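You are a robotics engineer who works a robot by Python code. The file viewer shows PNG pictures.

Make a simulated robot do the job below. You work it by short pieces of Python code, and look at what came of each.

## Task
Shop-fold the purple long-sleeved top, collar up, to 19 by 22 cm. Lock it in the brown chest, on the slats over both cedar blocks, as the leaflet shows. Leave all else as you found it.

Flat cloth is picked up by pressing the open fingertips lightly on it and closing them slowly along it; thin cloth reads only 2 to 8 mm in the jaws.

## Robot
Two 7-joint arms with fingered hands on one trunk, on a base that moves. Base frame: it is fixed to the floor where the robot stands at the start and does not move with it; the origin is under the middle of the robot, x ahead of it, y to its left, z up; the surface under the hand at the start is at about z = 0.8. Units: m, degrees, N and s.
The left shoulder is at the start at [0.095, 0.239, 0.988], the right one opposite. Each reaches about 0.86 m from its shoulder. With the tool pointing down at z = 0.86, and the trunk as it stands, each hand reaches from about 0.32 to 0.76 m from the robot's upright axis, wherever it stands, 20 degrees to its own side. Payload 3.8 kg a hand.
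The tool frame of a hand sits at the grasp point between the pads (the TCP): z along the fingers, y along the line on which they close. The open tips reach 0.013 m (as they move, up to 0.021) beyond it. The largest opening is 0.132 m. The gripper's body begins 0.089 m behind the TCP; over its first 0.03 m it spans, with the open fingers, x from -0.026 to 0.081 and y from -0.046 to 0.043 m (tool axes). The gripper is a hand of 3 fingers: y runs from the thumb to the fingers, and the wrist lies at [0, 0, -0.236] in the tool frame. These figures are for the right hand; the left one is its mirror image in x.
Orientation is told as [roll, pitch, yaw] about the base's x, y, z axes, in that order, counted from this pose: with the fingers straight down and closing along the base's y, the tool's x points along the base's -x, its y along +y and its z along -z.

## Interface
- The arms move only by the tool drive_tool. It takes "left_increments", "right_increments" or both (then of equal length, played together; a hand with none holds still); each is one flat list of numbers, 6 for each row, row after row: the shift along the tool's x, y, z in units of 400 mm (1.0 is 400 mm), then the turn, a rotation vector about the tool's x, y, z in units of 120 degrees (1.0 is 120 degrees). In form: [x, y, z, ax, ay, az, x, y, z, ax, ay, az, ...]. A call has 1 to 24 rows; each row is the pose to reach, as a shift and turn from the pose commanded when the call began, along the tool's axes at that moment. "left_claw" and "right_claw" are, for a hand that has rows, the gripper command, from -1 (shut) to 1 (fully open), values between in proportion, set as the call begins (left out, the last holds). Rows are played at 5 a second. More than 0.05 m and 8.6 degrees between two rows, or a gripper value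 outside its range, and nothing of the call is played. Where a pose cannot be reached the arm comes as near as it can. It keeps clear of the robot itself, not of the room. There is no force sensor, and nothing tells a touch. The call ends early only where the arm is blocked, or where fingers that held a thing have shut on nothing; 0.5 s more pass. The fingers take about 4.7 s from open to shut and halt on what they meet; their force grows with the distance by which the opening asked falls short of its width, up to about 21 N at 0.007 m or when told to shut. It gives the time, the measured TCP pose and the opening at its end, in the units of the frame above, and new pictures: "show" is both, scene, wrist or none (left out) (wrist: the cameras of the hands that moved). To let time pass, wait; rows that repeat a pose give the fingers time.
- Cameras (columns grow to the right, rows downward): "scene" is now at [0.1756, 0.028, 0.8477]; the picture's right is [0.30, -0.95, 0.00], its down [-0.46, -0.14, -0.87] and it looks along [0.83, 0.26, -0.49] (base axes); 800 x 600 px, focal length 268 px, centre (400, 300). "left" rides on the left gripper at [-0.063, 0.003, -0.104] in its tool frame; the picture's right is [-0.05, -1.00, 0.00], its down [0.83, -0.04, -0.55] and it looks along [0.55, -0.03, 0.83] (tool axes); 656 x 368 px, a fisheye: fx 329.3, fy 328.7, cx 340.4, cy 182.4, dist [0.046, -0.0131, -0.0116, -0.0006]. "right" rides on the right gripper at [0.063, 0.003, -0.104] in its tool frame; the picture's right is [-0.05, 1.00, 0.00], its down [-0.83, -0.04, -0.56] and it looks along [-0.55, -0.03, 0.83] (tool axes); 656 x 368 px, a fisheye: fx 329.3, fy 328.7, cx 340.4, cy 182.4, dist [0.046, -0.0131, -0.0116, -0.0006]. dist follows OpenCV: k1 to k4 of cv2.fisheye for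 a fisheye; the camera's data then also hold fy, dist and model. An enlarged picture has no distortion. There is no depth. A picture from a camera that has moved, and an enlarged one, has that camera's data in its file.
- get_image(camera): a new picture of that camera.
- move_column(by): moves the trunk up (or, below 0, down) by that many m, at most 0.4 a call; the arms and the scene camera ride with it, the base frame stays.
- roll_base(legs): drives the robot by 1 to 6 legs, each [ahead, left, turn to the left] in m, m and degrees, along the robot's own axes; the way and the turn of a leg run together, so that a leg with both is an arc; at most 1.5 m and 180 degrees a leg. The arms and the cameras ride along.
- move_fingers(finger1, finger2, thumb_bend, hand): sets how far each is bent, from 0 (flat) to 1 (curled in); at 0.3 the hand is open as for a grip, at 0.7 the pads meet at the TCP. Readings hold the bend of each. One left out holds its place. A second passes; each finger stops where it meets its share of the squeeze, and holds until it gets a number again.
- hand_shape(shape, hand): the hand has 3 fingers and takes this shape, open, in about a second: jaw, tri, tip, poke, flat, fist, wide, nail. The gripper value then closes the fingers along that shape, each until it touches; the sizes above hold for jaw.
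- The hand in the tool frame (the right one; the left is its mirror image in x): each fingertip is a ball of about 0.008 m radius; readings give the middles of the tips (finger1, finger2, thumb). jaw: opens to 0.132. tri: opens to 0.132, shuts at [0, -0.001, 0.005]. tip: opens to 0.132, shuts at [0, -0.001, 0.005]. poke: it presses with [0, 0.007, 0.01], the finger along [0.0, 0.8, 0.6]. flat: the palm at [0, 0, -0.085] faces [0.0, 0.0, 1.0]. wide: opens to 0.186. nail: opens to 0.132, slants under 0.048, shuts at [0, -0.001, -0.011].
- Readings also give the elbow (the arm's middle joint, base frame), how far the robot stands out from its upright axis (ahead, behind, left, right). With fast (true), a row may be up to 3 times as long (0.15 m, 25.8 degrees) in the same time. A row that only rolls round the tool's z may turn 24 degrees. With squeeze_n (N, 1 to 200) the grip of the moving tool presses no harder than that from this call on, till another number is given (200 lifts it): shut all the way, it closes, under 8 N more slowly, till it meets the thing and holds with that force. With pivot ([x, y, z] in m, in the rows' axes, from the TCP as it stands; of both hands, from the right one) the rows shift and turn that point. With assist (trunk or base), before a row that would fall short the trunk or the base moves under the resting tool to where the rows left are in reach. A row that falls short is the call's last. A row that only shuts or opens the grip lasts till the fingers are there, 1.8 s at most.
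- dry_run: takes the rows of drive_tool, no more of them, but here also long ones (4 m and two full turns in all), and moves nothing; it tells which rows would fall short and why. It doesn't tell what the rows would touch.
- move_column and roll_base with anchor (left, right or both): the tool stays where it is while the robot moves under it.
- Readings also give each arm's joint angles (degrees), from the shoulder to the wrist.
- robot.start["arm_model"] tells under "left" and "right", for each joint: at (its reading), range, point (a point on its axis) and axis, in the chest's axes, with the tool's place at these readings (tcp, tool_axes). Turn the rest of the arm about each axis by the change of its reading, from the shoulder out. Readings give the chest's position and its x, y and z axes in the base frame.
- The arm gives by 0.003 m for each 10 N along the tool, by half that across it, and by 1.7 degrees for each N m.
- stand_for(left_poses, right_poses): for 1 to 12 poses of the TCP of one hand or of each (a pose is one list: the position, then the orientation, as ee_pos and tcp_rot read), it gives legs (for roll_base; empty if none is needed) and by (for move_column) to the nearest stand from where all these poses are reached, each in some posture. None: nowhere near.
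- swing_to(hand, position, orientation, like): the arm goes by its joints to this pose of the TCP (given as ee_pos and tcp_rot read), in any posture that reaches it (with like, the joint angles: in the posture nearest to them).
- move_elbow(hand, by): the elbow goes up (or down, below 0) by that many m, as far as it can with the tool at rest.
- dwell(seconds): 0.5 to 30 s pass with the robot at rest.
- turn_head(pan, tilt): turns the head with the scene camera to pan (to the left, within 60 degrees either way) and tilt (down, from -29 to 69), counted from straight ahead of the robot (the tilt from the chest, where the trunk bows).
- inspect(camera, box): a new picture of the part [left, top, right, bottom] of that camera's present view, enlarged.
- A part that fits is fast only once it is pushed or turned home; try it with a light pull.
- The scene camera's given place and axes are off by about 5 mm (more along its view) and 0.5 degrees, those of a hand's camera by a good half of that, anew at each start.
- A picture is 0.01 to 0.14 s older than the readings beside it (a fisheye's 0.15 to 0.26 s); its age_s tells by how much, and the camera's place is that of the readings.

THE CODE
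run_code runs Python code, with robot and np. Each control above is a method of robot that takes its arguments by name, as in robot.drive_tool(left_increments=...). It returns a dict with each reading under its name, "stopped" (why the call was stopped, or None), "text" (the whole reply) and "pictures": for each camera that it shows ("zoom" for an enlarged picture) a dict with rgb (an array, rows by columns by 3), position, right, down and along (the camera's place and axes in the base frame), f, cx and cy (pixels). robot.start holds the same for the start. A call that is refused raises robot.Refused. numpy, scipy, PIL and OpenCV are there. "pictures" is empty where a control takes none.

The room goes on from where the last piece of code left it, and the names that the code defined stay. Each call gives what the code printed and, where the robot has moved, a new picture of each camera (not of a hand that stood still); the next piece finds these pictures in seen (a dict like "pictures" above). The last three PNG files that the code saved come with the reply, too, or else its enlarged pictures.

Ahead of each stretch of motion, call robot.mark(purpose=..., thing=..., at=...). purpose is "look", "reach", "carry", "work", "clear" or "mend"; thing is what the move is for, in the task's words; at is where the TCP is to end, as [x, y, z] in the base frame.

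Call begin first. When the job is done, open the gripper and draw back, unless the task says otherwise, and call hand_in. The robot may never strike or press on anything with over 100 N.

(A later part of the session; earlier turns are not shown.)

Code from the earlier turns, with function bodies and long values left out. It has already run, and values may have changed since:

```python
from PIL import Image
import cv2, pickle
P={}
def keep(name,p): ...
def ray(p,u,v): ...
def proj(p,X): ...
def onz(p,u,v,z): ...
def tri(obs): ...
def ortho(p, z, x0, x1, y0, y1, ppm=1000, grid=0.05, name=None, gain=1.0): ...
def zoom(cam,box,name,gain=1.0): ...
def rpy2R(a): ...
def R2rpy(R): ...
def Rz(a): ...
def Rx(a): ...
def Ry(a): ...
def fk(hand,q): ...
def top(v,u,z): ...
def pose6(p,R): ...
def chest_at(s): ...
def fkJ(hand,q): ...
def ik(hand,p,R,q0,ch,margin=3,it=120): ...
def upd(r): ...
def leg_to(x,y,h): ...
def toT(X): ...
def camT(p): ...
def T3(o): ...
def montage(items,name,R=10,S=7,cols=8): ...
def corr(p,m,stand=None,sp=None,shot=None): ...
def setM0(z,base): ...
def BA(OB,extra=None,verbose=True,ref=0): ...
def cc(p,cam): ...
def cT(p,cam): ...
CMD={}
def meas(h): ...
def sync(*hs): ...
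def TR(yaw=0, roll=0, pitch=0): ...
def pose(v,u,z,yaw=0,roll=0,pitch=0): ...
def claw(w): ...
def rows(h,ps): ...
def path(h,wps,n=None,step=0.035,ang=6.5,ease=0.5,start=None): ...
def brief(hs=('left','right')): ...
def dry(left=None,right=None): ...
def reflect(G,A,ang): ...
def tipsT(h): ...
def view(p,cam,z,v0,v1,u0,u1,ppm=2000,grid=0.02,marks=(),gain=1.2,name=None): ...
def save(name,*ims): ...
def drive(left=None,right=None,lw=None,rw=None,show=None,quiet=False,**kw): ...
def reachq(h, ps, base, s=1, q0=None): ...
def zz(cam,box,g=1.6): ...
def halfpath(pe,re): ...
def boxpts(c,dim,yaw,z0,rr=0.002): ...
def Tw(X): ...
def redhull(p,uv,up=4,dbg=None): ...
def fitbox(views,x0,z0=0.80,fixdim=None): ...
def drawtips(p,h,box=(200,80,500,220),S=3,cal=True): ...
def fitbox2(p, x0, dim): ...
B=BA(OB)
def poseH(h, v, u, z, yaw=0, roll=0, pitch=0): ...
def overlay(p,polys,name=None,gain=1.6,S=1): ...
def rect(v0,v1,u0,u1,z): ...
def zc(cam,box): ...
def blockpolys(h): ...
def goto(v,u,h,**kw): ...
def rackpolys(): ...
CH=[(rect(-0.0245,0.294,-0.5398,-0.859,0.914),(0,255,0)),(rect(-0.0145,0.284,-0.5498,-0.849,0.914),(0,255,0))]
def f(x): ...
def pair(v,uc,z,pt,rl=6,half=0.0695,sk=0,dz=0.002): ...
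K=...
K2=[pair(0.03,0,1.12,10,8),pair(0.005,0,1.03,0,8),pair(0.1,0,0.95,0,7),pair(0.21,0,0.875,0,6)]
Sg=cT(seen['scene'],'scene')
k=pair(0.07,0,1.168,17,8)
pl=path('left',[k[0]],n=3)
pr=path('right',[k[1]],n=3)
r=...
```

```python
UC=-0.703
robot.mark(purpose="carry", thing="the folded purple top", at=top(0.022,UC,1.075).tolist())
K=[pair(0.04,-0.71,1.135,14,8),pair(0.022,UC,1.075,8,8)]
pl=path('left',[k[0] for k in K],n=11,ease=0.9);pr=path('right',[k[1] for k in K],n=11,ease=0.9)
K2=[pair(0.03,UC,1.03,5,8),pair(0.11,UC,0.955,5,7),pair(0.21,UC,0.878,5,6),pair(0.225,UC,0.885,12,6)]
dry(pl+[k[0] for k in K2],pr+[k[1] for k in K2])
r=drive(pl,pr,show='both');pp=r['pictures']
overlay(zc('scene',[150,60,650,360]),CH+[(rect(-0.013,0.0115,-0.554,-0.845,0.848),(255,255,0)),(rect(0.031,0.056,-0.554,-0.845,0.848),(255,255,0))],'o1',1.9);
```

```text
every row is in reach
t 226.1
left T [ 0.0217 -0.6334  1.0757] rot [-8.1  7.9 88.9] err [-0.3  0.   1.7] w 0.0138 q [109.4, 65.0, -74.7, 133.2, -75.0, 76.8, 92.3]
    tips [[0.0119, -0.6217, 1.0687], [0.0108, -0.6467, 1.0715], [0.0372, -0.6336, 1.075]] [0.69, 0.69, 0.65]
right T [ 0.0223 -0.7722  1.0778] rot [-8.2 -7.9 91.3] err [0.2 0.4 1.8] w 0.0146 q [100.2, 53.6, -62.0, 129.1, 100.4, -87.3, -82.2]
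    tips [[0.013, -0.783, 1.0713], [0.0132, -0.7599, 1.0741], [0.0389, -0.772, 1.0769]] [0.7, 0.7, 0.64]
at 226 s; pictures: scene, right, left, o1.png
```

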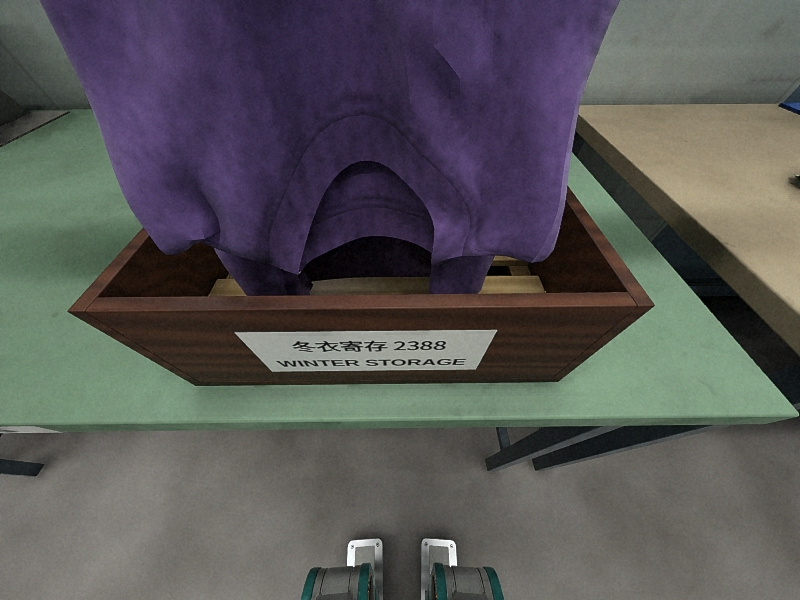

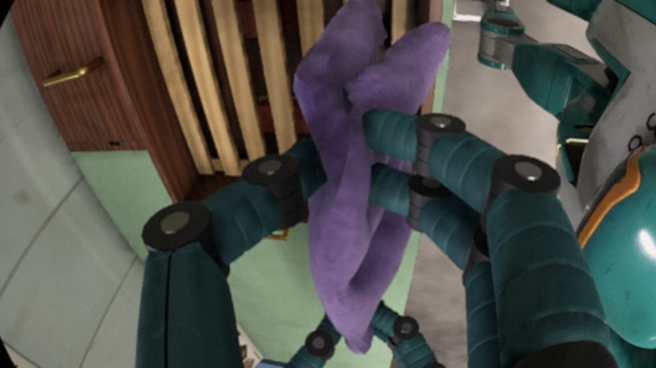

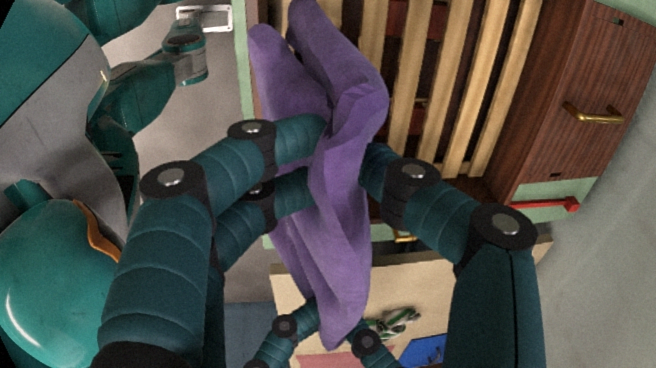

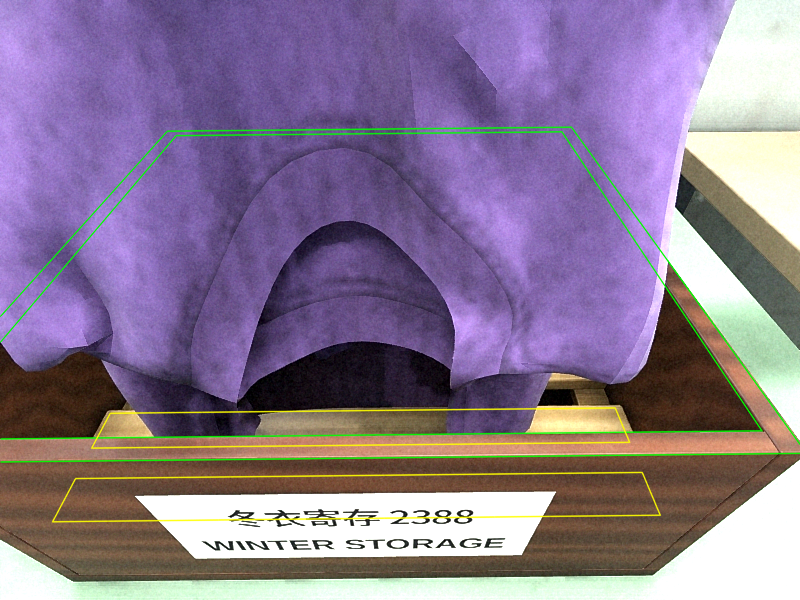

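```python
robot.mark(purpose="carry", thing="the folded purple top", at=top(0.212,UC,0.875).tolist())
K=[pair(0.016,UC,1.052,6,8),pair(0.045,UC,1.015,4,8),pair(0.105,UC,0.958,2,7),pair(0.165,UC,0.908,0,6.5),pair(0.212,UC,0.875,-2,6)]
pl=path('left',[k[0] for k in K],n=24,ease=0.7);pr=path('right',[k[1] for k in K],n=24,ease=0.7)
a={'left_increments':rows('left',pl),'right_increments':rows('right',pr)}
t=robot.dry_run(**a)['text'];print(t.split('\n')[0])
if t.startswith('every row'):
    r=drive(pl,pr,show='both');pp=r['pictures']
    save('o1',view(pp['left'],'left',0.852,-0.03,0.30,-0.74,-0.54,ppm=1800,gain=1.7),view(pp['right'],'right',0.852,-0.03,0.30,-0.86,-0.66,ppm=1800,gain=1.7))
    overlay(zc('scene',[180,90,560,330]),[],'o2',1.9)
```

```text
every row is in reach
t 231.5
left T [ 0.2107 -0.6335  0.8772] rot [ 2.1  5.9 90.1] err [-1.3 -0.2  3.2] w 0.013 q [89.2, 41.3, -86.9, 80.1, -82.0, 70.9, 55.5]
    tips [[0.2005, -0.6218, 0.871], [0.1992, -0.6466, 0.8745], [0.2258, -0.6336, 0.8738]] [0.69, 0.69, 0.65]
right T [ 0.2113 -0.7715  0.8789] rot [ 1.8 -5.8 90. ] err [-0.9  0.9  2.9] w 0.0146 q [84.2, 34.2, -75.7, 76.2, 89.4, -78.6, -122.5]
    tips [[0.201, -0.7825, 0.8745], [0.2016, -0.7593, 0.8763], [0.2269, -0.7709, 0.8772]] [0.7, 0.7, 0.64]
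at 232 s; pictures: scene, right, left, o1.png, o2.png
```

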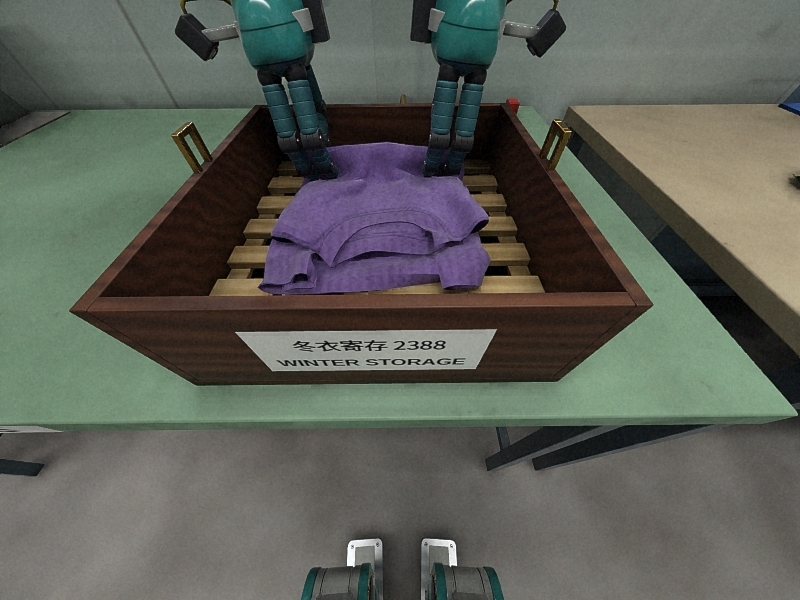

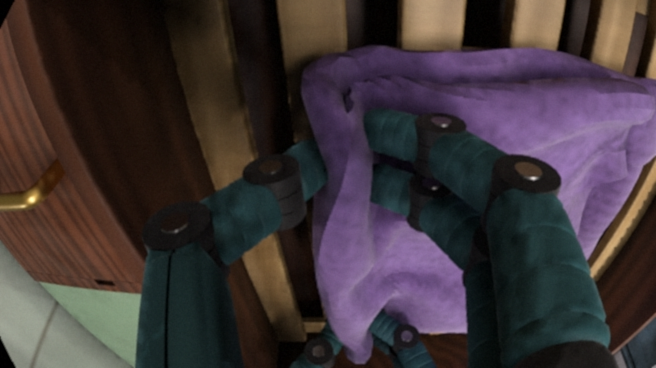

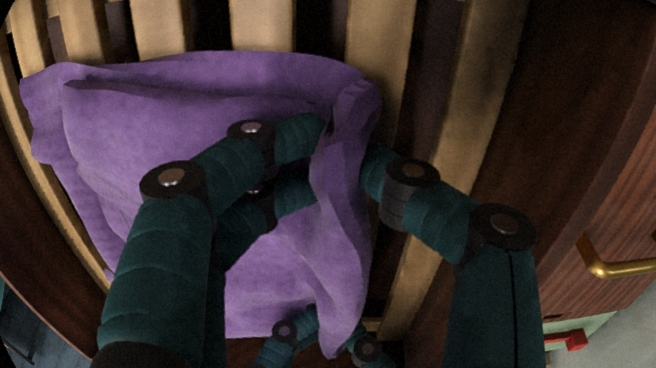

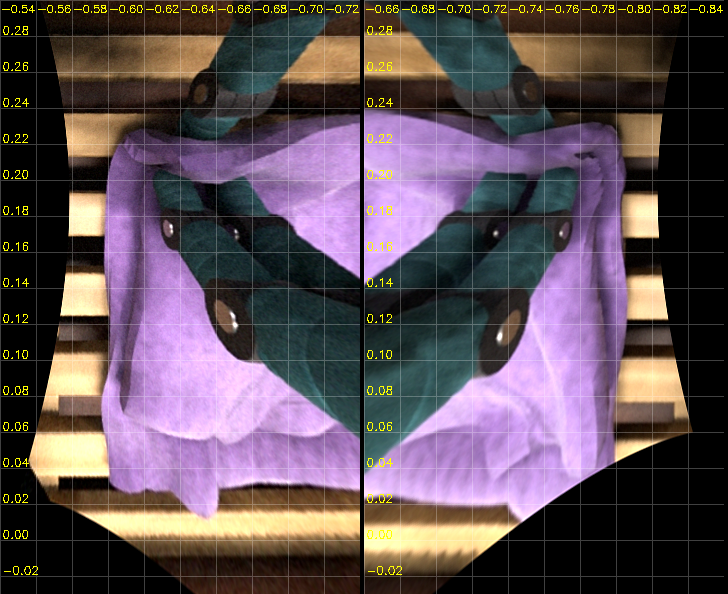

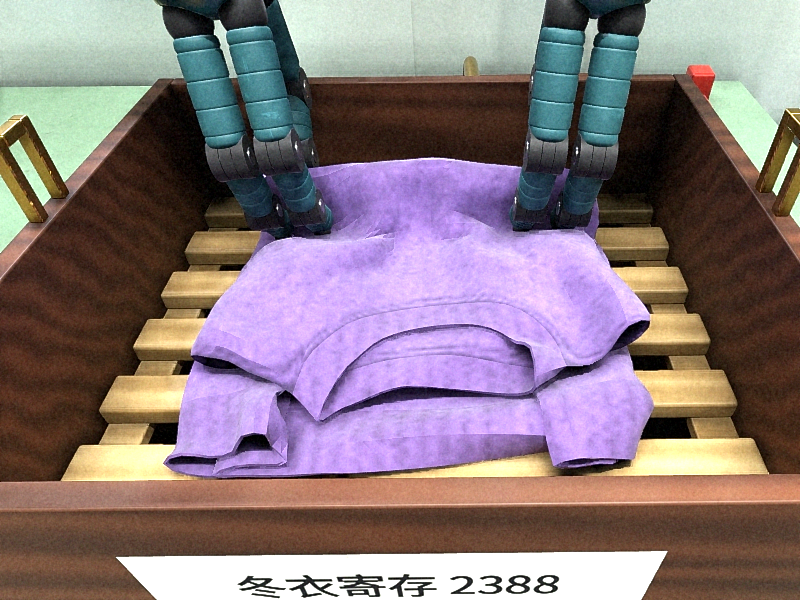

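```python
K=[pair(0.216,UC,0.872,-2,6),pair(0.219,UC,0.870,-2,6)]
r=drive([k[0] for k in K],[k[1] for k in K],quiet=True)
robot.mark(purpose="clear", thing="the folded purple top", at=top(0.21,UC,0.97).tolist())
K=[pair(0.220,UC,0.873,-1,6),pair(0.222,UC,0.877,1,6),pair(0.224,UC,0.882,3,6),pair(0.228,UC,0.888,6,6),pair(0.234,UC,0.896,9,6),pair(0.238,UC,0.908,10,6),pair(0.236,UC,0.926,9,6,half=0.072),pair(0.228,UC,0.948,6,6,half=0.078),pair(0.215,UC,0.968,3,6,half=0.088),pair(0.205,UC,0.98,0,6,half=0.098)]
pl=[k[0] for k in K];pr=[k[1] for k in K];dry(pl,pr)
r=drive(pl,pr,lw=0.031,rw=0.031,show='both');pp=r['pictures']
save('o1',view(pp['left'],'left',0.858,-0.03,0.30,-0.86,-0.54,ppm=1800,gain=1.7),view(pp['right'],'right',0.858,-0.03,0.30,-0.86,-0.54,ppm=1800,gain=1.7))
overlay(zc('scene',[180,90,560,330]),[],'o2',1.9);
```

```text
every row is in reach
t 235.0
left T [ 0.2053 -0.6046  0.9814] rot [ 0.1  6.1 90. ] err [0.2 0.5 2.4] w 0.0316 q [96.6, 51.4, -82.6, 88.9, -77.3, 78.1, 56.6]
    tips [[0.1813, -0.5929, 0.9752], [0.1812, -0.6172, 0.9782], [0.2304, -0.6055, 0.9772]] [0.61, 0.61, 0.6]
right T [ 0.2041 -0.8007  0.9831] rot [-0.2 -6.1 90.1] err [-1.   0.2  2.1] w 0.0313 q [90.9, 44.0, -71.0, 86.1, 95.0, -85.7, -119.8]
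    tips [[0.1806, -0.8121, 0.9772], [0.1791, -0.7877, 0.979], [0.2291, -0.8009, 0.9785]] [0.6, 0.6, 0.6]
at 235 s; pictures: scene, right, left, o1.png, o2.png
```

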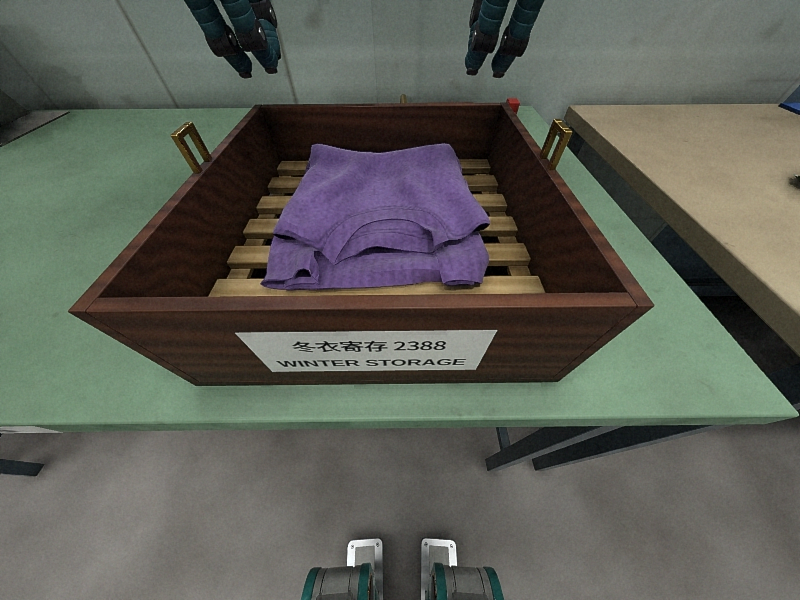

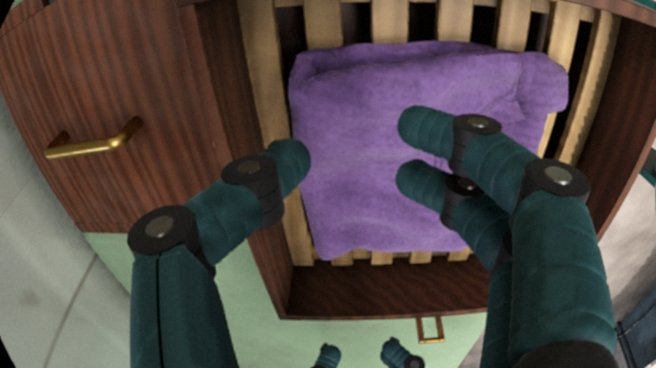

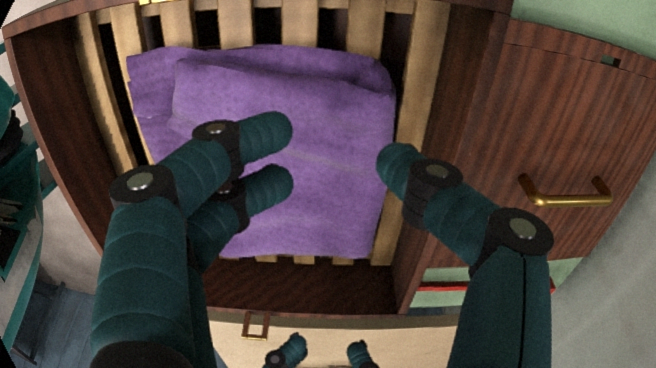

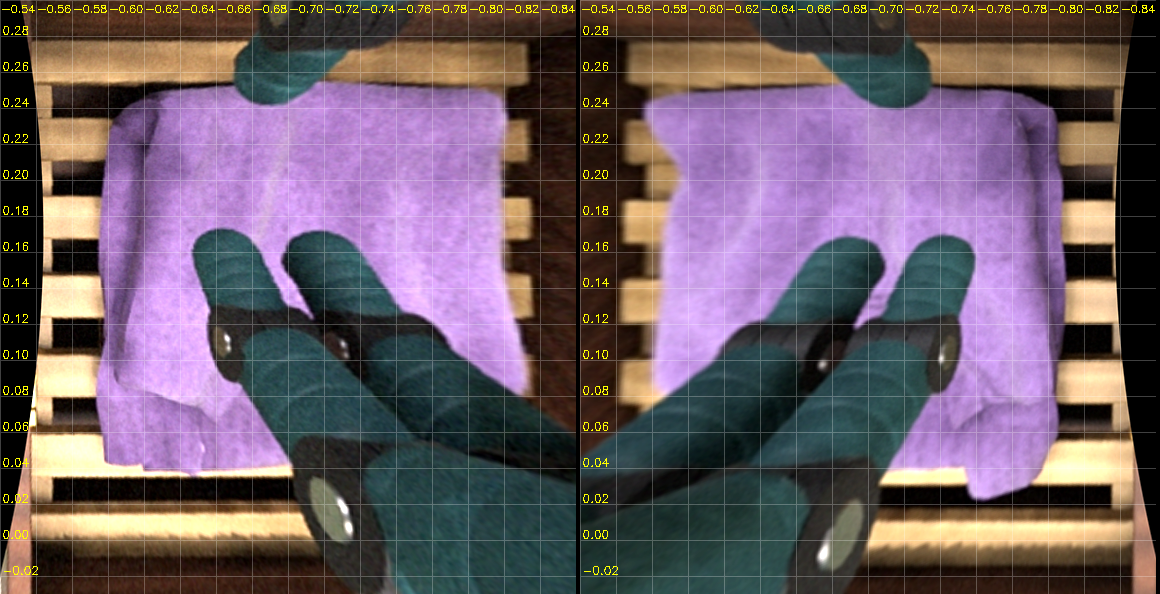

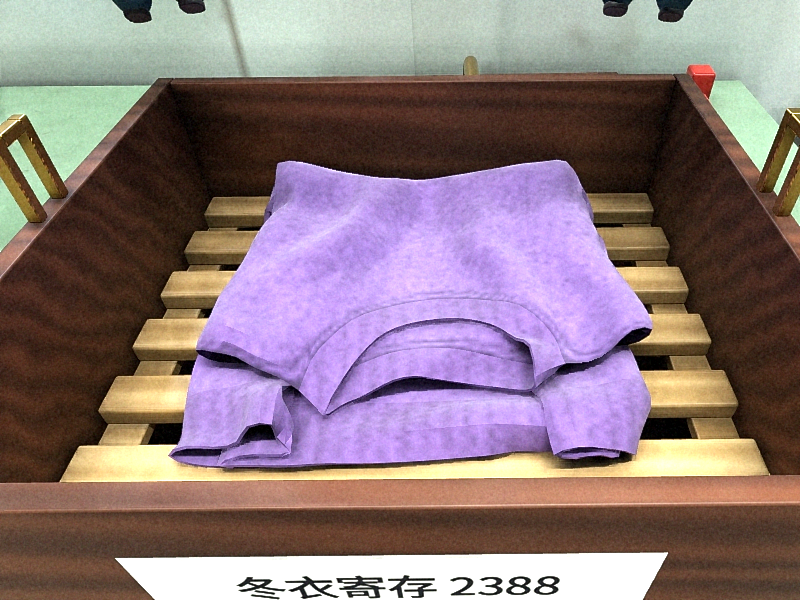

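```python
P['m_l']=pp['left'];P['m_r']=pp['right'];P['m_s']=pp['scene']
ZL=zc('left',[100,0,420,140]);ZR=zc('right',[270,0,600,140]);ZS=zc('scene',[220,120,520,310])
print(np.round(toT(ZL['position']),3),np.round(toT(ZR['position']),3),np.round(toT(ZS['position']),3))
a=ortho(camT(ZL),0.848,0.0,0.28,-0.66,-0.54,ppm=2600,grid=0.01,gain=1.7);b=ortho(camT(ZR),0.848,0.0,0.28,-0.86,-0.74,ppm=2600,grid=0.01,gain=1.7)
save('o1',a,b)
ortho(camT(ZS),0.855,0.0,0.30,-0.86,-0.54,ppm=2400,grid=0.02,gain=1.8,name='o2');
```

```text
[ 0.205 -0.531  1.079] [ 0.206 -0.871  1.078] [-0.109 -0.72   1.033]
at 235 s; pictures: o1.png, o2.png
```

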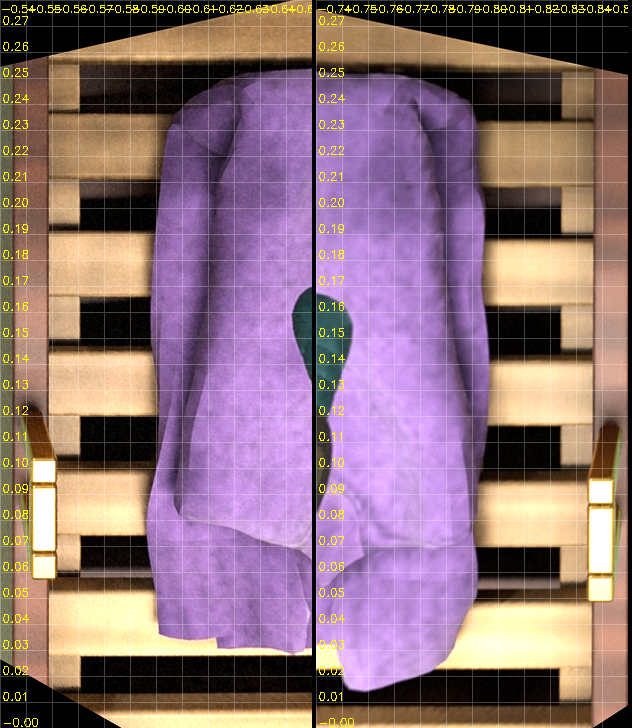

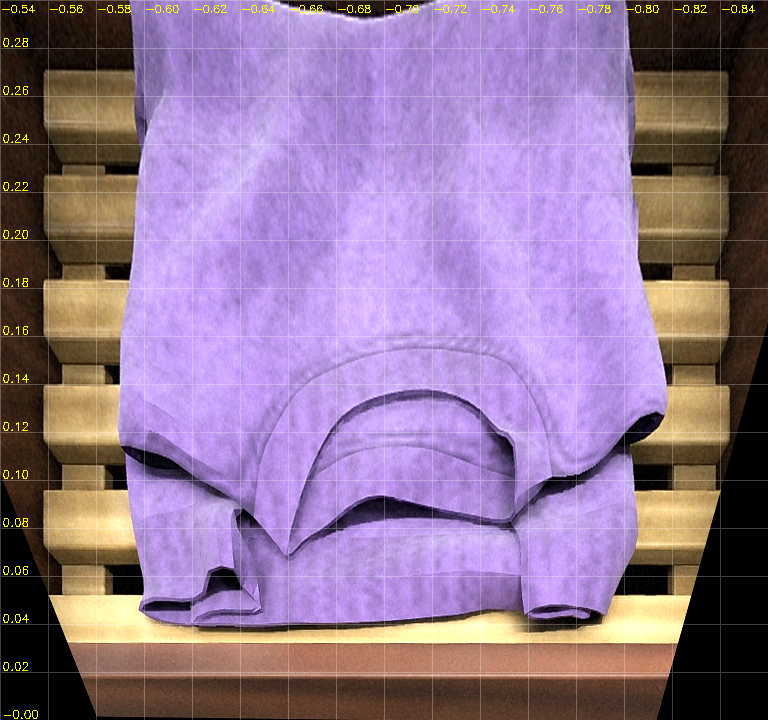

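```python
sync()
def pat(ul,ur,zl,zr,v=0.1335): return pose(v,ul+0.006,zl,82.3,4,0),pose(v,ur-0.006,zr,97.7,-4,0)
robot.mark(purpose="reach", thing="the sides of the folded purple top", at=top(0.1335,-0.70,0.90).tolist())
K=[pat(-0.596,-0.806,0.955,0.957,0.15),pat(-0.593,-0.809,0.905,0.907)]
pl=path('left',[k[0] for k in K],n=11,ease=0.8);pr=path('right',[k[1] for k in K],n=11,ease=0.8)
k2=[pat(-0.589,-0.812,0.862,0.865),pat(-0.604,-0.797,0.862,0.865)]
dry(pl+[k[0] for k in k2],pr+[k[1] for k in k2])
r=drive(pl,pr,lw=0.074,rw=0.074,show='both');pp=r['pictures']
def tipmarks(Z,hs=('left','right'),gain=1.8,polys=(),name='o1'):
    im=overlay(Z,list(polys),None,gain)
    for h in hs:
        for t in tipsT(h):
            X=Tw(t);uv=proj(Z,X);rad=Z['f']*0.008/((X-Z['position'])@Z['along'])
            cv2.circle(im,(int(uv[0]),int(uv[1])),int(rad),(255,255,0),1)
    Image.fromarray(im).save(name+'.png')
tipmarks(zc('scene',[160,70,580,330]),polys=CH)
```

```text
every row is in reach
t 237.7
left T [ 0.1336 -0.5877  0.9039] rot [ 0.3 -4.2 82.3] err [ 0.2 -0.7 -1.1] w 0.0737 q [94.3, 51.3, -90.9, 105.3, -88.9, 76.0, 65.6]
    tips [[0.0905, -0.5692, 0.9008], [0.0886, -0.5926, 0.8985], [0.1788, -0.5933, 0.8998]] [0.48, 0.48, 0.48]
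right T [ 0.134  -0.8151  0.9067] rot [ 0.5  4.1 97.6] err [ 0.5 -0.  -0.3] w 0.0737 q [87.6, 43.7, -79.3, 101.1, 86.4, -85.5, -112.4]
    tips [[0.0923, -0.8334, 0.9035], [0.0881, -0.8095, 0.9022], [0.1797, -0.8103, 0.9027]] [0.48, 0.48, 0.48]
at 238 s; pictures: scene, right, left, o1.png
```

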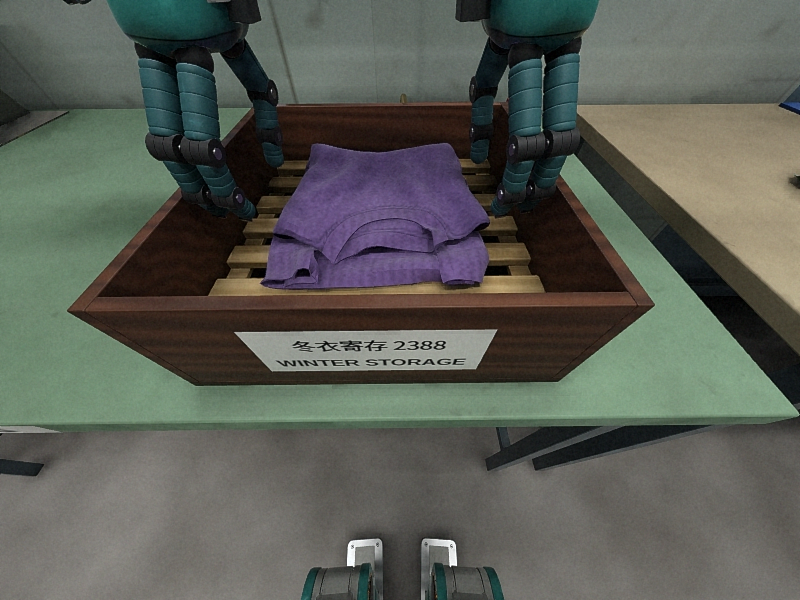

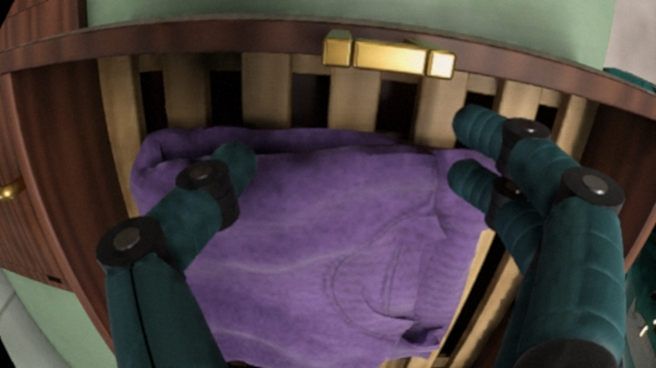

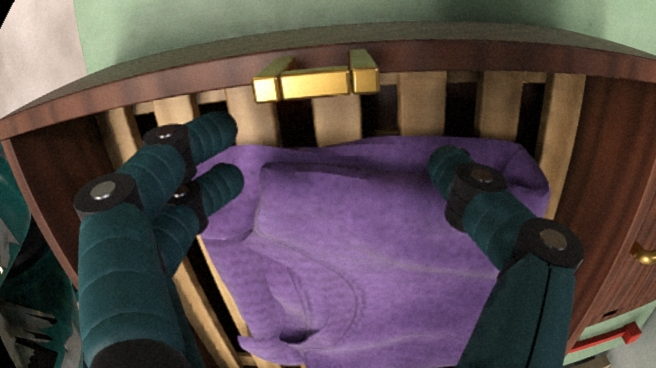

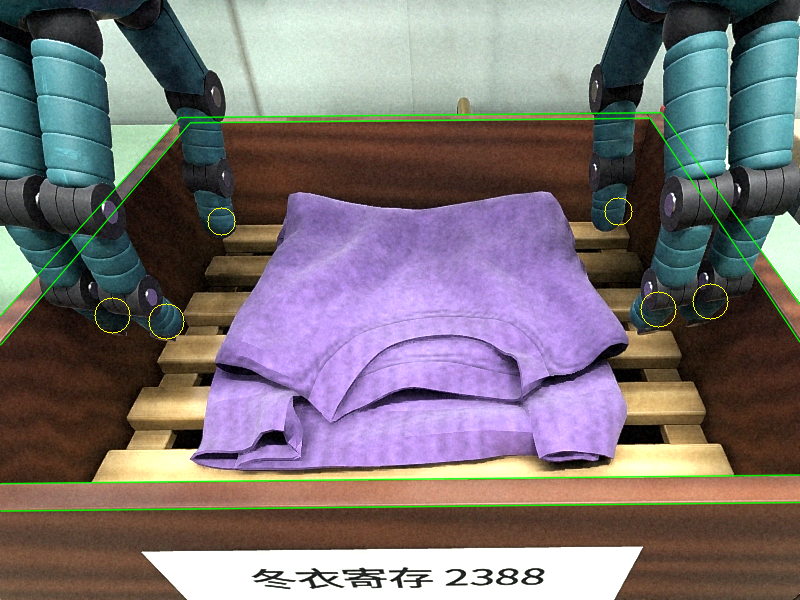

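```python
robot.mark(purpose="work", thing="pat the folded purple top to 19 cm width", at=top(0.1335,-0.807,0.866).tolist())
K=[pat(-0.589,-0.814,0.885,0.888),pat(-0.5875,-0.815,0.8645,0.867)]
pl=path('left',[k[0] for k in K],n=5,ease=0.9);pr=path('right',[k[1] for k in K],n=5,ease=0.9)
r=drive(pl,pr)
ok=all(np.linalg.norm(meas(h)[0]-CMD[h][0])<0.004 for h in('left','right'))
if ok:
    K=[pat(-0.5875-0.0155*f,-0.815+0.0145*f,0.8645,0.867) for f in(0.15,0.35,0.6,0.85,1.0)]
    r=drive([k[0] for k in K],[k[1] for k in K],show='both')
    tipmarks(zc('scene',[160,70,580,330]),hs=())
```

```text
t 239.1
left T [ 0.1337 -0.5811  0.8643] rot [ 0.3 -4.2 82.2] err [ 0.1  0.4 -0.2] w 0.0737 q [90.4, 50.0, -92.8, 103.9, -93.0, 72.9, 65.5]
    tips [[0.0907, -0.5626, 0.8612], [0.0881, -0.5872, 0.8583], [0.1789, -0.5868, 0.8602]] [0.48, 0.48, 0.48]
right T [ 0.1339 -0.8213  0.8671] rot [ 0.6  4.1 97.5] err [ 0.5 -0.2  0.1] w 0.0737 q [83.9, 42.8, -81.3, 99.9, 82.5, -82.5, -113.0]
    tips [[0.0922, -0.8395, 0.864], [0.0881, -0.8156, 0.8627], [0.1797, -0.8165, 0.863]] [0.48, 0.48, 0.48]
t 240.8
left T [ 0.1329 -0.5965  0.8641] rot [ 0.3 -4.2 82.2] err [-0.7  0.4 -0.4] w 0.074 q [91.3, 47.5, -93.6, 102.7, -92.4, 72.5, 66.8]
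    tips [[0.0899, -0.5779, 0.861], [0.0873, -0.6026, 0.8581], [0.1781, -0.6022, 0.86]] [0.48, 0.47, 0.48]
right T [ 0.1337 -0.8066  0.8674] rot [ 0.6  4.1 97.5] err [ 0.2 -0.1  0.4] w 0.0737 q [84.9, 40.5, -82.2, 98.3, 83.0, -82.1, -112.0]
    tips [[0.092, -0.8249, 0.8643], [0.0878, -0.801, 0.863], [0.1794, -0.8019, 0.8633]] [0.48, 0.48, 0.48]
at 241 s; pictures: scene, right, left, o1.png
```

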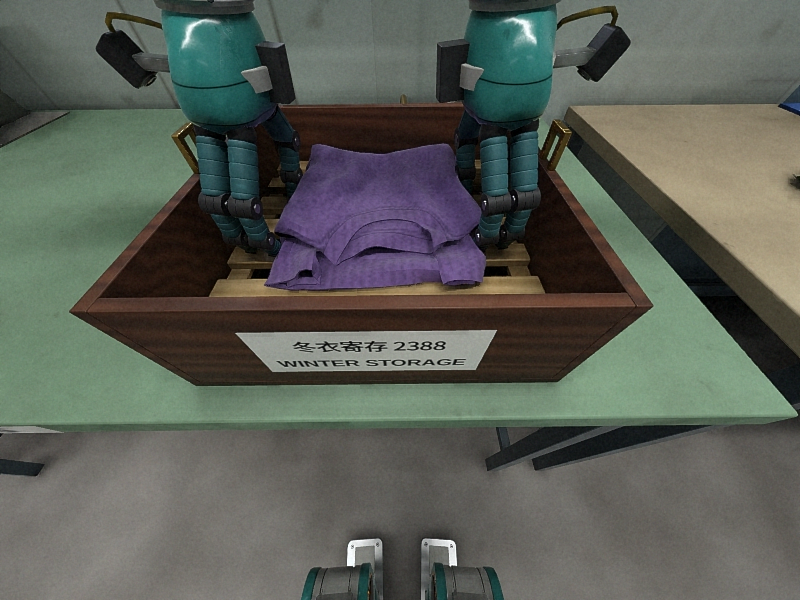

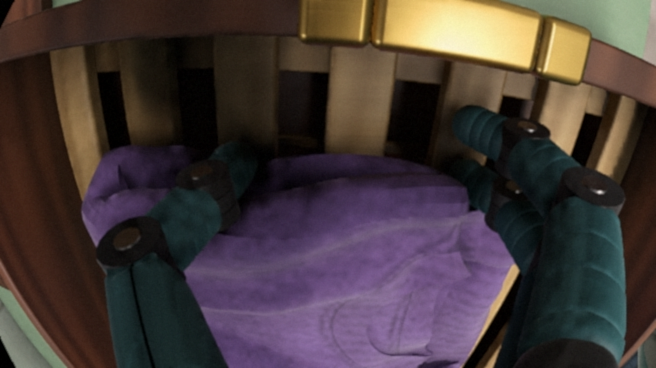

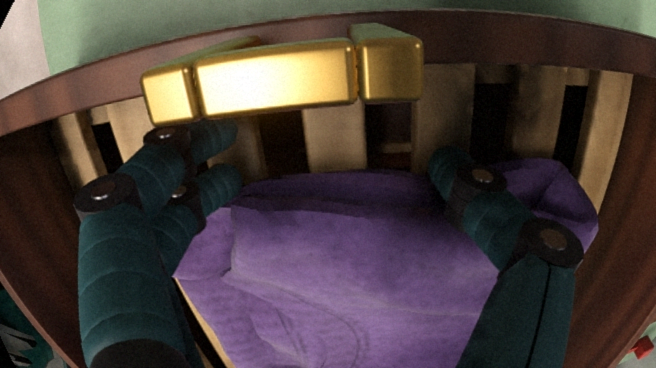

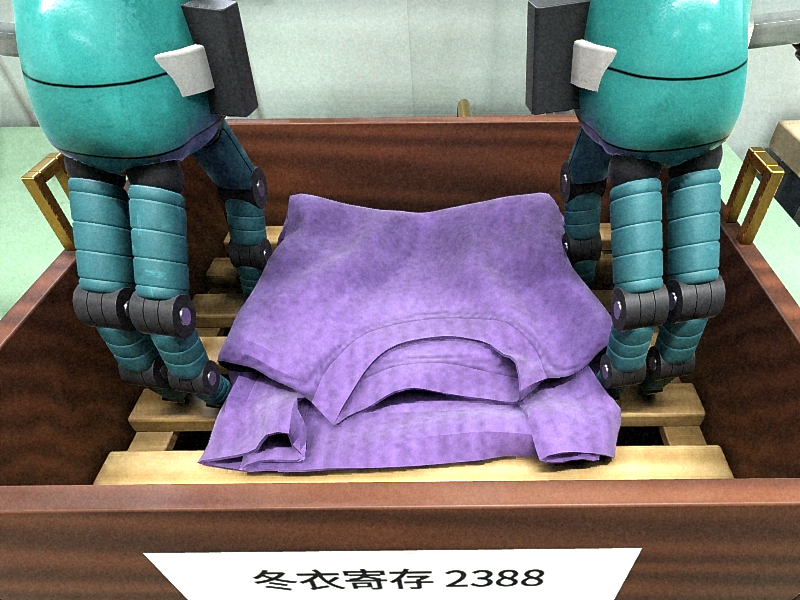

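```python
robot.mark(purpose="clear", thing="the folded purple top", at=top(0.15,-0.80,0.985).tolist())
K=[pat(-0.591,-0.812,0.868,0.871),pat(-0.591,-0.812,0.91,0.913),pat(-0.595,-0.808,0.985,0.987,0.145)]
pl=path('left',[k[0] for k in K],n=10,ease=1);pr=path('right',[k[1] for k in K],n=10,ease=1)
pl=[pat(-0.598,-0.8055,0.865,0.868)[0]]+path('left',[k[0] for k in K[1:]],n=8,ease=0.8,start=K[0][0]);pl.insert(1,K[0][0])
pr=[pat(-0.598,-0.8055,0.865,0.868)[1]]+path('right',[k[1] for k in K[1:]],n=8,ease=0.8,start=K[0][1]);pr.insert(1,K[0][1])
r=drive(pl,pr,show='both')
ZL=zc('left',[130,30,520,200]);ZR=zc('right',[170,30,560,200]);ZS=zc('scene',[220,120,520,310])
print(np.round(toT(ZL['position']),4),np.round(toT(ZR['position']),4))
a=ortho(camT(ZL),0.848,0.0,0.28,-0.66,-0.54,ppm=2600,grid=0.01,gain=1.7);b=ortho(camT(ZR),0.848,0.0,0.28,-0.86,-0.74,ppm=2600,grid=0.01,gain=1.7)
save('o1',a,b);ortho(camT(ZS),0.855,0.0,0.30,-0.86,-0.54,ppm=2400,grid=0.02,gain=1.8,name='o2');
```

```text
t 243.3
left T [ 0.1454 -0.5889  0.9853] rot [ 0.3 -4.3 82.3] err [0.4 0.1 0.3] w 0.074 q [100.9, 53.6, -86.3, 103.2, -80.8, 83.3, 61.8]
    tips [[0.1024, -0.5704, 0.9823], [0.0998, -0.5951, 0.9793], [0.1906, -0.5945, 0.9812]] [0.48, 0.48, 0.48]
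right T [ 0.1455 -0.8147  0.9872] rot [ 0.6  4.1 97.7] err [ 0.6 -0.6  0.2] w 0.0737 q [93.9, 45.5, -74.3, 98.9, 93.9, -92.3, -115.2]
    tips [[0.1021, -0.8326, 0.9831], [0.0996, -0.8091, 0.9828], [0.1912, -0.8098, 0.9831]] [0.48, 0.48, 0.48]
[ 0.1528 -0.5345  1.0945] [ 0.1552 -0.8657  1.0927]
at 243 s; pictures: scene, right, left, o1.png, o2.png
```

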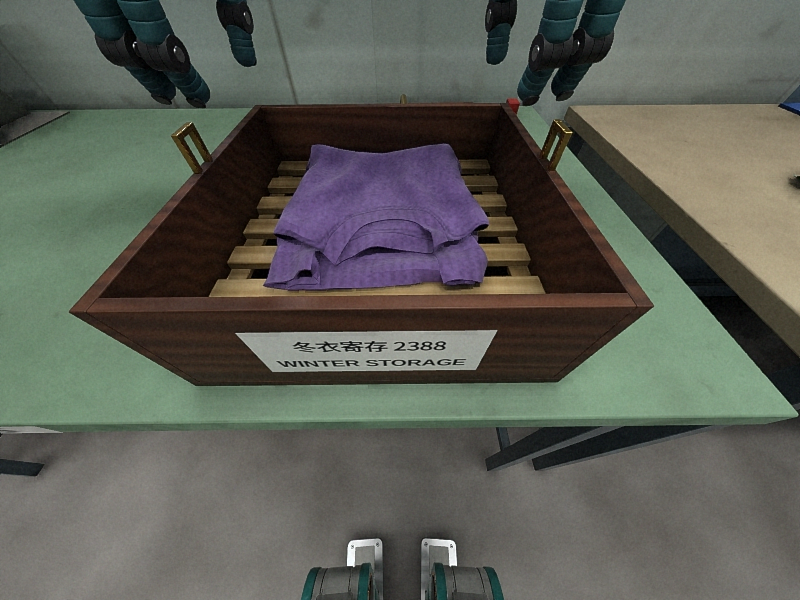

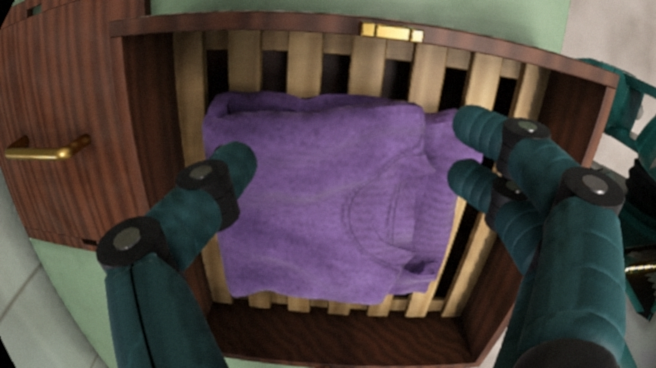

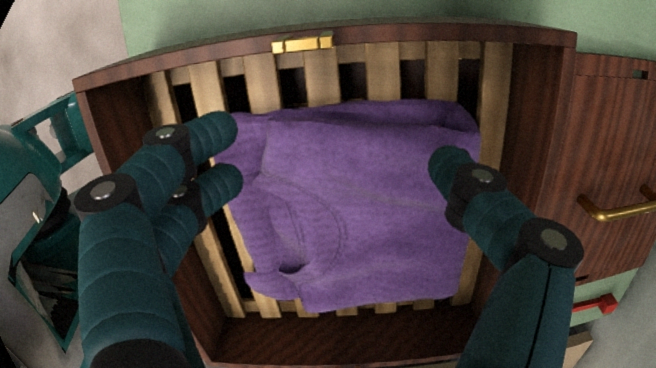

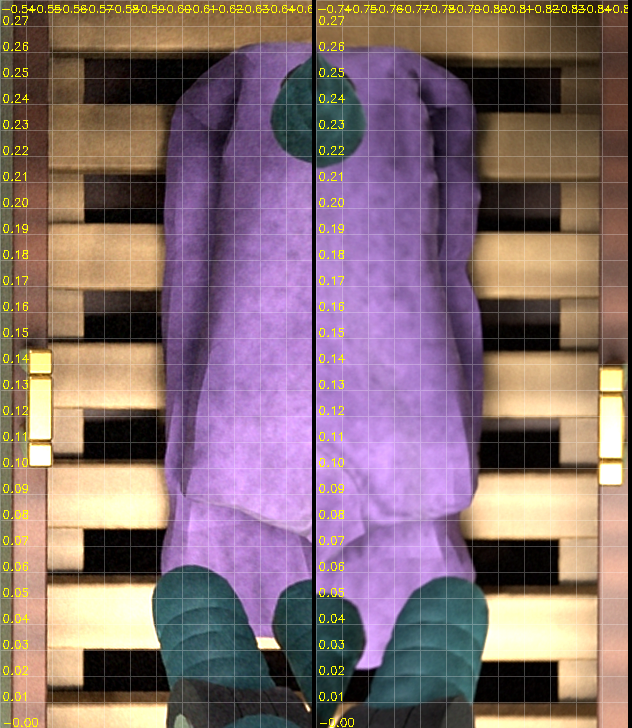

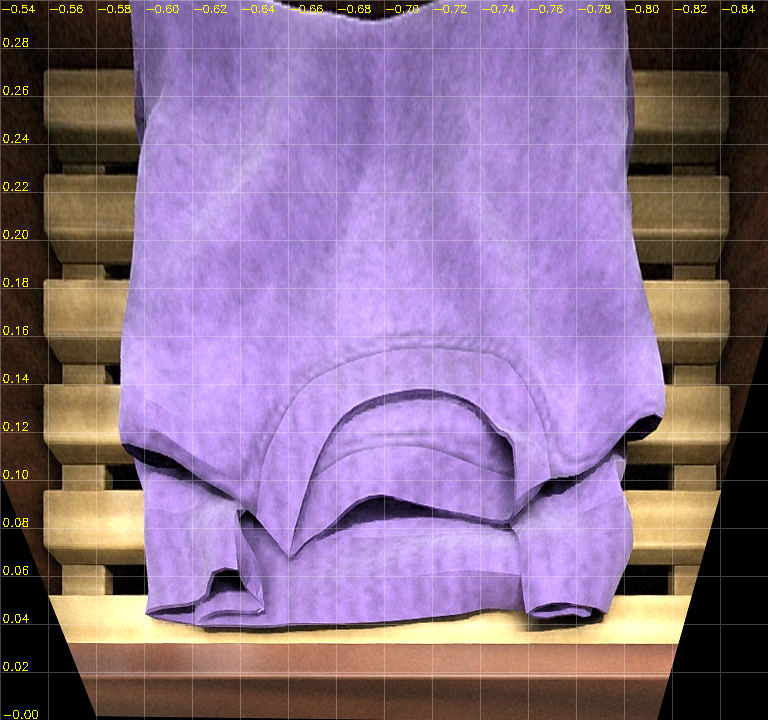

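```python
pp=r['pictures'];P['n_l']=pp['left'];P['n_r']=pp['right'];P['n_s']=pp['scene']
save('o1',view(P['m_l'],'left',0.808,0.29,0.67,-0.92,-0.53,ppm=1600,gain=1.5),view(P['m_r'],'right',0.808,0.29,0.67,-0.92,-0.53,ppm=1600,gain=1.5))
save('o2',view(P['k_r'],'right',0.808,0.2,0.68,-1.04,-0.66,ppm=1400,gain=1.4),ortho(camT(B['cam']['z5']),0.808,0.29,0.68,-0.94,-0.53,ppm=1400,grid=0.02,gain=1.5))
Z1=B['cam']['z1'];print('handle far top',T3([(B['cam']['z5'],517,527),(Z1,172,218)]),'far foot',T3([(B['cam']['z5'],519,511),(Z1,172,296)]))
```

```text
handle far top (array([ 0.5437, -0.7294,  0.8512]), array([0.0019, 0.0019])) far foot (array([ 0.5539, -0.7354,  0.807 ]), array([0.0021, 0.0021]))
at 243 s; pictures: o1.png, o2.png
```

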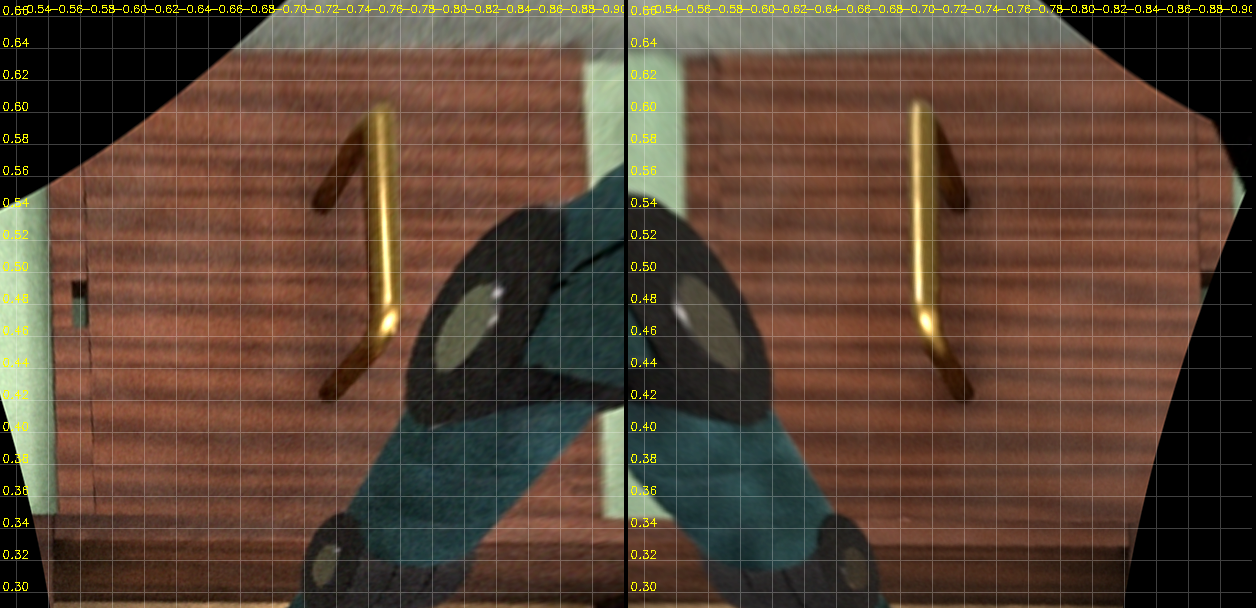

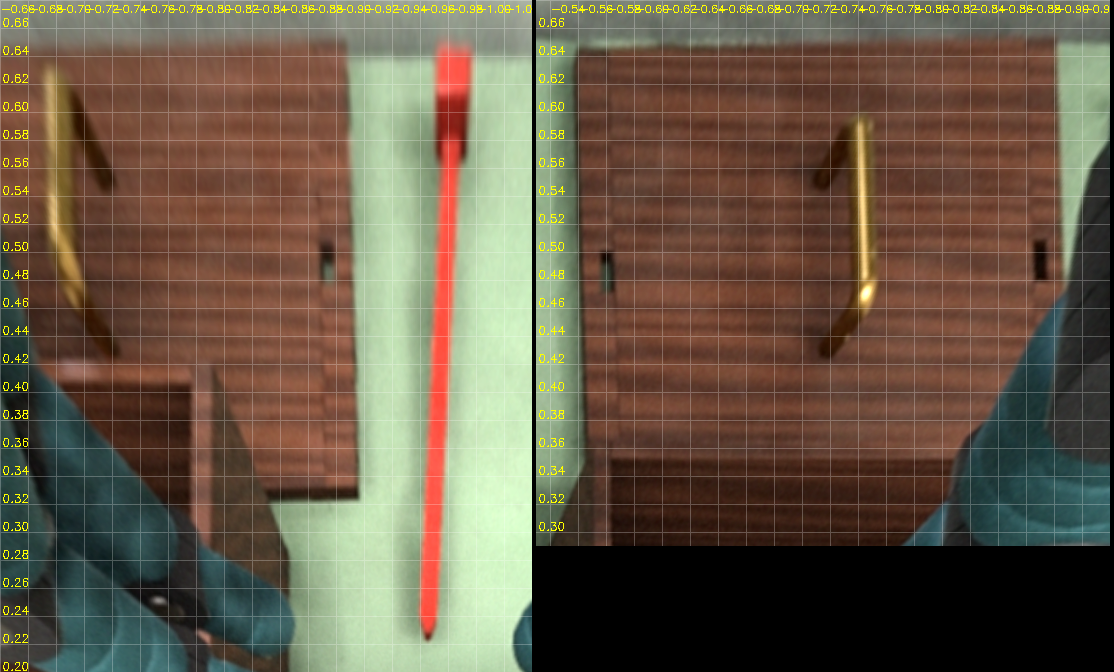

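```python
for base in((-0.19,-0.545,20),(-0.19,-0.52,24)):
    print(base,reachq('right',[pose(0.3,-0.78,1.0,40),pose(0.4875,-0.734,0.90,1.5),pose(0.4875,-0.734,0.85,1.5),pose(0.47,-0.734,1.005,1.5),pose(0.27,-0.70,1.005,0)],base)[1:])
robot.mark(purpose="reach", thing="the lid's handle", at=top(0.4875,-0.734,0.89).tolist())
pl=path('left',[pose(0.16,-0.53,1.01,60),pose(0.14,-0.40,1.02,30)],n=14,ease=0.8)
pr=path('right',[pose(0.17,-0.84,1.005,60),pose(0.22,-0.92,1.005,-15)],n=21,ease=0.8)
dry(pl,pr)
r=drive(pl,pr,lw=0.05,rw=0.045,quiet=True)
if not r.get('bad'):
    r=goto(-0.19,-0.545,20);brief()
```

```text
(-0.19, -0.545, 20) [(np.float64(0.1), [80, 59, -77, 54, 96, -80, -60]), (np.float64(0.1), [76, 56, -78, 51, 95, -76, -62]), (np.float64(0.2), [88, 67, -75, 63, 98, -90, -56]), (np.float64(0.0), [86, 87, -73, 119, 101, -85, -19])]
(-0.19, -0.52, 24) [(np.float64(0.0), [76, 70, -77, 61, 98, -78, -60]), (np.float64(0.1), [72, 66, -78, 58, 97, -73, -61]), (np.float64(0.1), [85, 77, -75, 69, 100, -89, -57]), (np.float64(0.0), [83, 98, -73, 123, 102, -82, -22])]
every row is in reach
base None [-0.1896 -0.5486] 20.4
left T [ 0.1057 -0.0914  1.0195] rot [-0.1 -0.1 51. ] err [0. 0. 0.] w 0.0497 q [92.9, 83.0, -80.0, 106.1, -77.2, 85.0, -16.9]
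    tips [[0.0874, -0.0613, 1.0152], [0.0726, -0.0796, 1.0143], [0.1315, -0.1124, 1.0156]] [0.55, 0.55, 0.55]
right T [ 0.3655 -0.5494  1.0046] rot [-0.2  0.1  5.8] err [0. 0. 0.] w 0.0459 q [93.7, 56.1, -76.1, 85.3, 98.0, -89.1, -26.6]
    tips [[0.3503, -0.5191, 0.999], [0.3745, -0.5179, 1.0002], [0.3691, -0.5804, 1.0006]] [0.56, 0.57, 0.56]
at 250 s; pictures: scene, right, left
```

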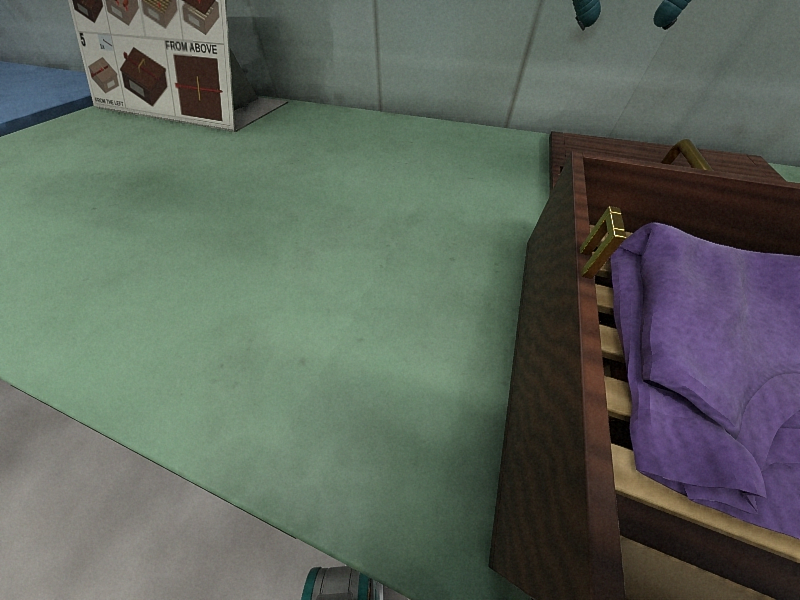

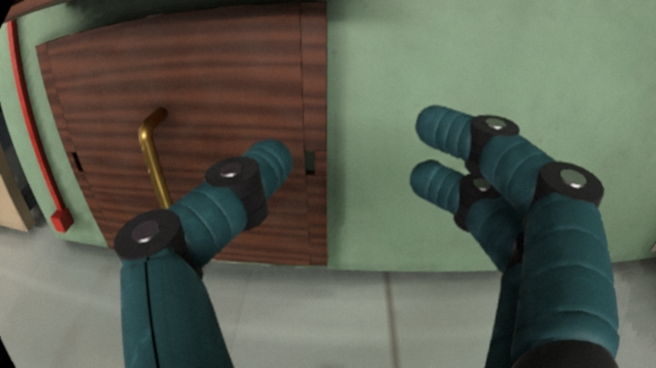

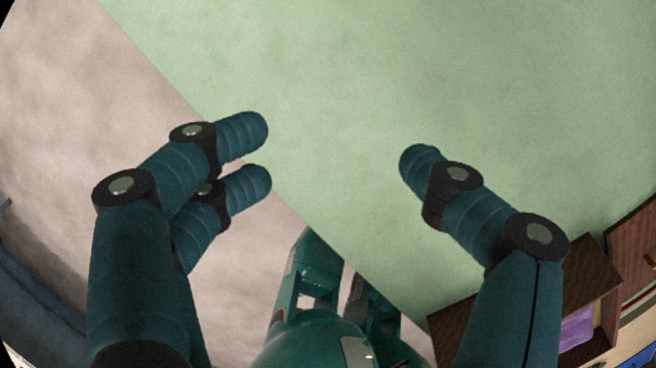

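```python
P['p_r']=seen['right'];P['p_s']=seen['scene']
pr=path('right',[pose(0.46,-0.70,0.965,2.5),pose(0.4875,-0.734,0.905,1.5)],n=11,ease=0.8)
dry(right=pr)
r=drive(right=pr,show='wrist');P['q_r']=r['pictures']['right']
save('o1',view(P['q_r'],'right',0.812,0.36,0.68,-0.93,-0.54,ppm=1700,gain=1.4,marks=tipsT('right')),view(P['p_r'],'right',0.812,0.30,0.68,-0.93,-0.54,ppm=1500,gain=1.4))
```

```text
every row is in reach
t 253.0
right T [ 0.4874 -0.7342  0.905 ] rot [0.2 0.1 1.8] err [-0.1 -0.2  0. ] w 0.0459 q [79.3, 61.2, -75.9, 56.8, 95.6, -80.9, -59.8]
    tips [[0.4744, -0.7029, 0.8996], [0.4986, -0.7034, 0.9008], [0.4888, -0.7653, 0.9008]] [0.56, 0.57, 0.56]
at 253 s; pictures: scene, right, o1.png
```

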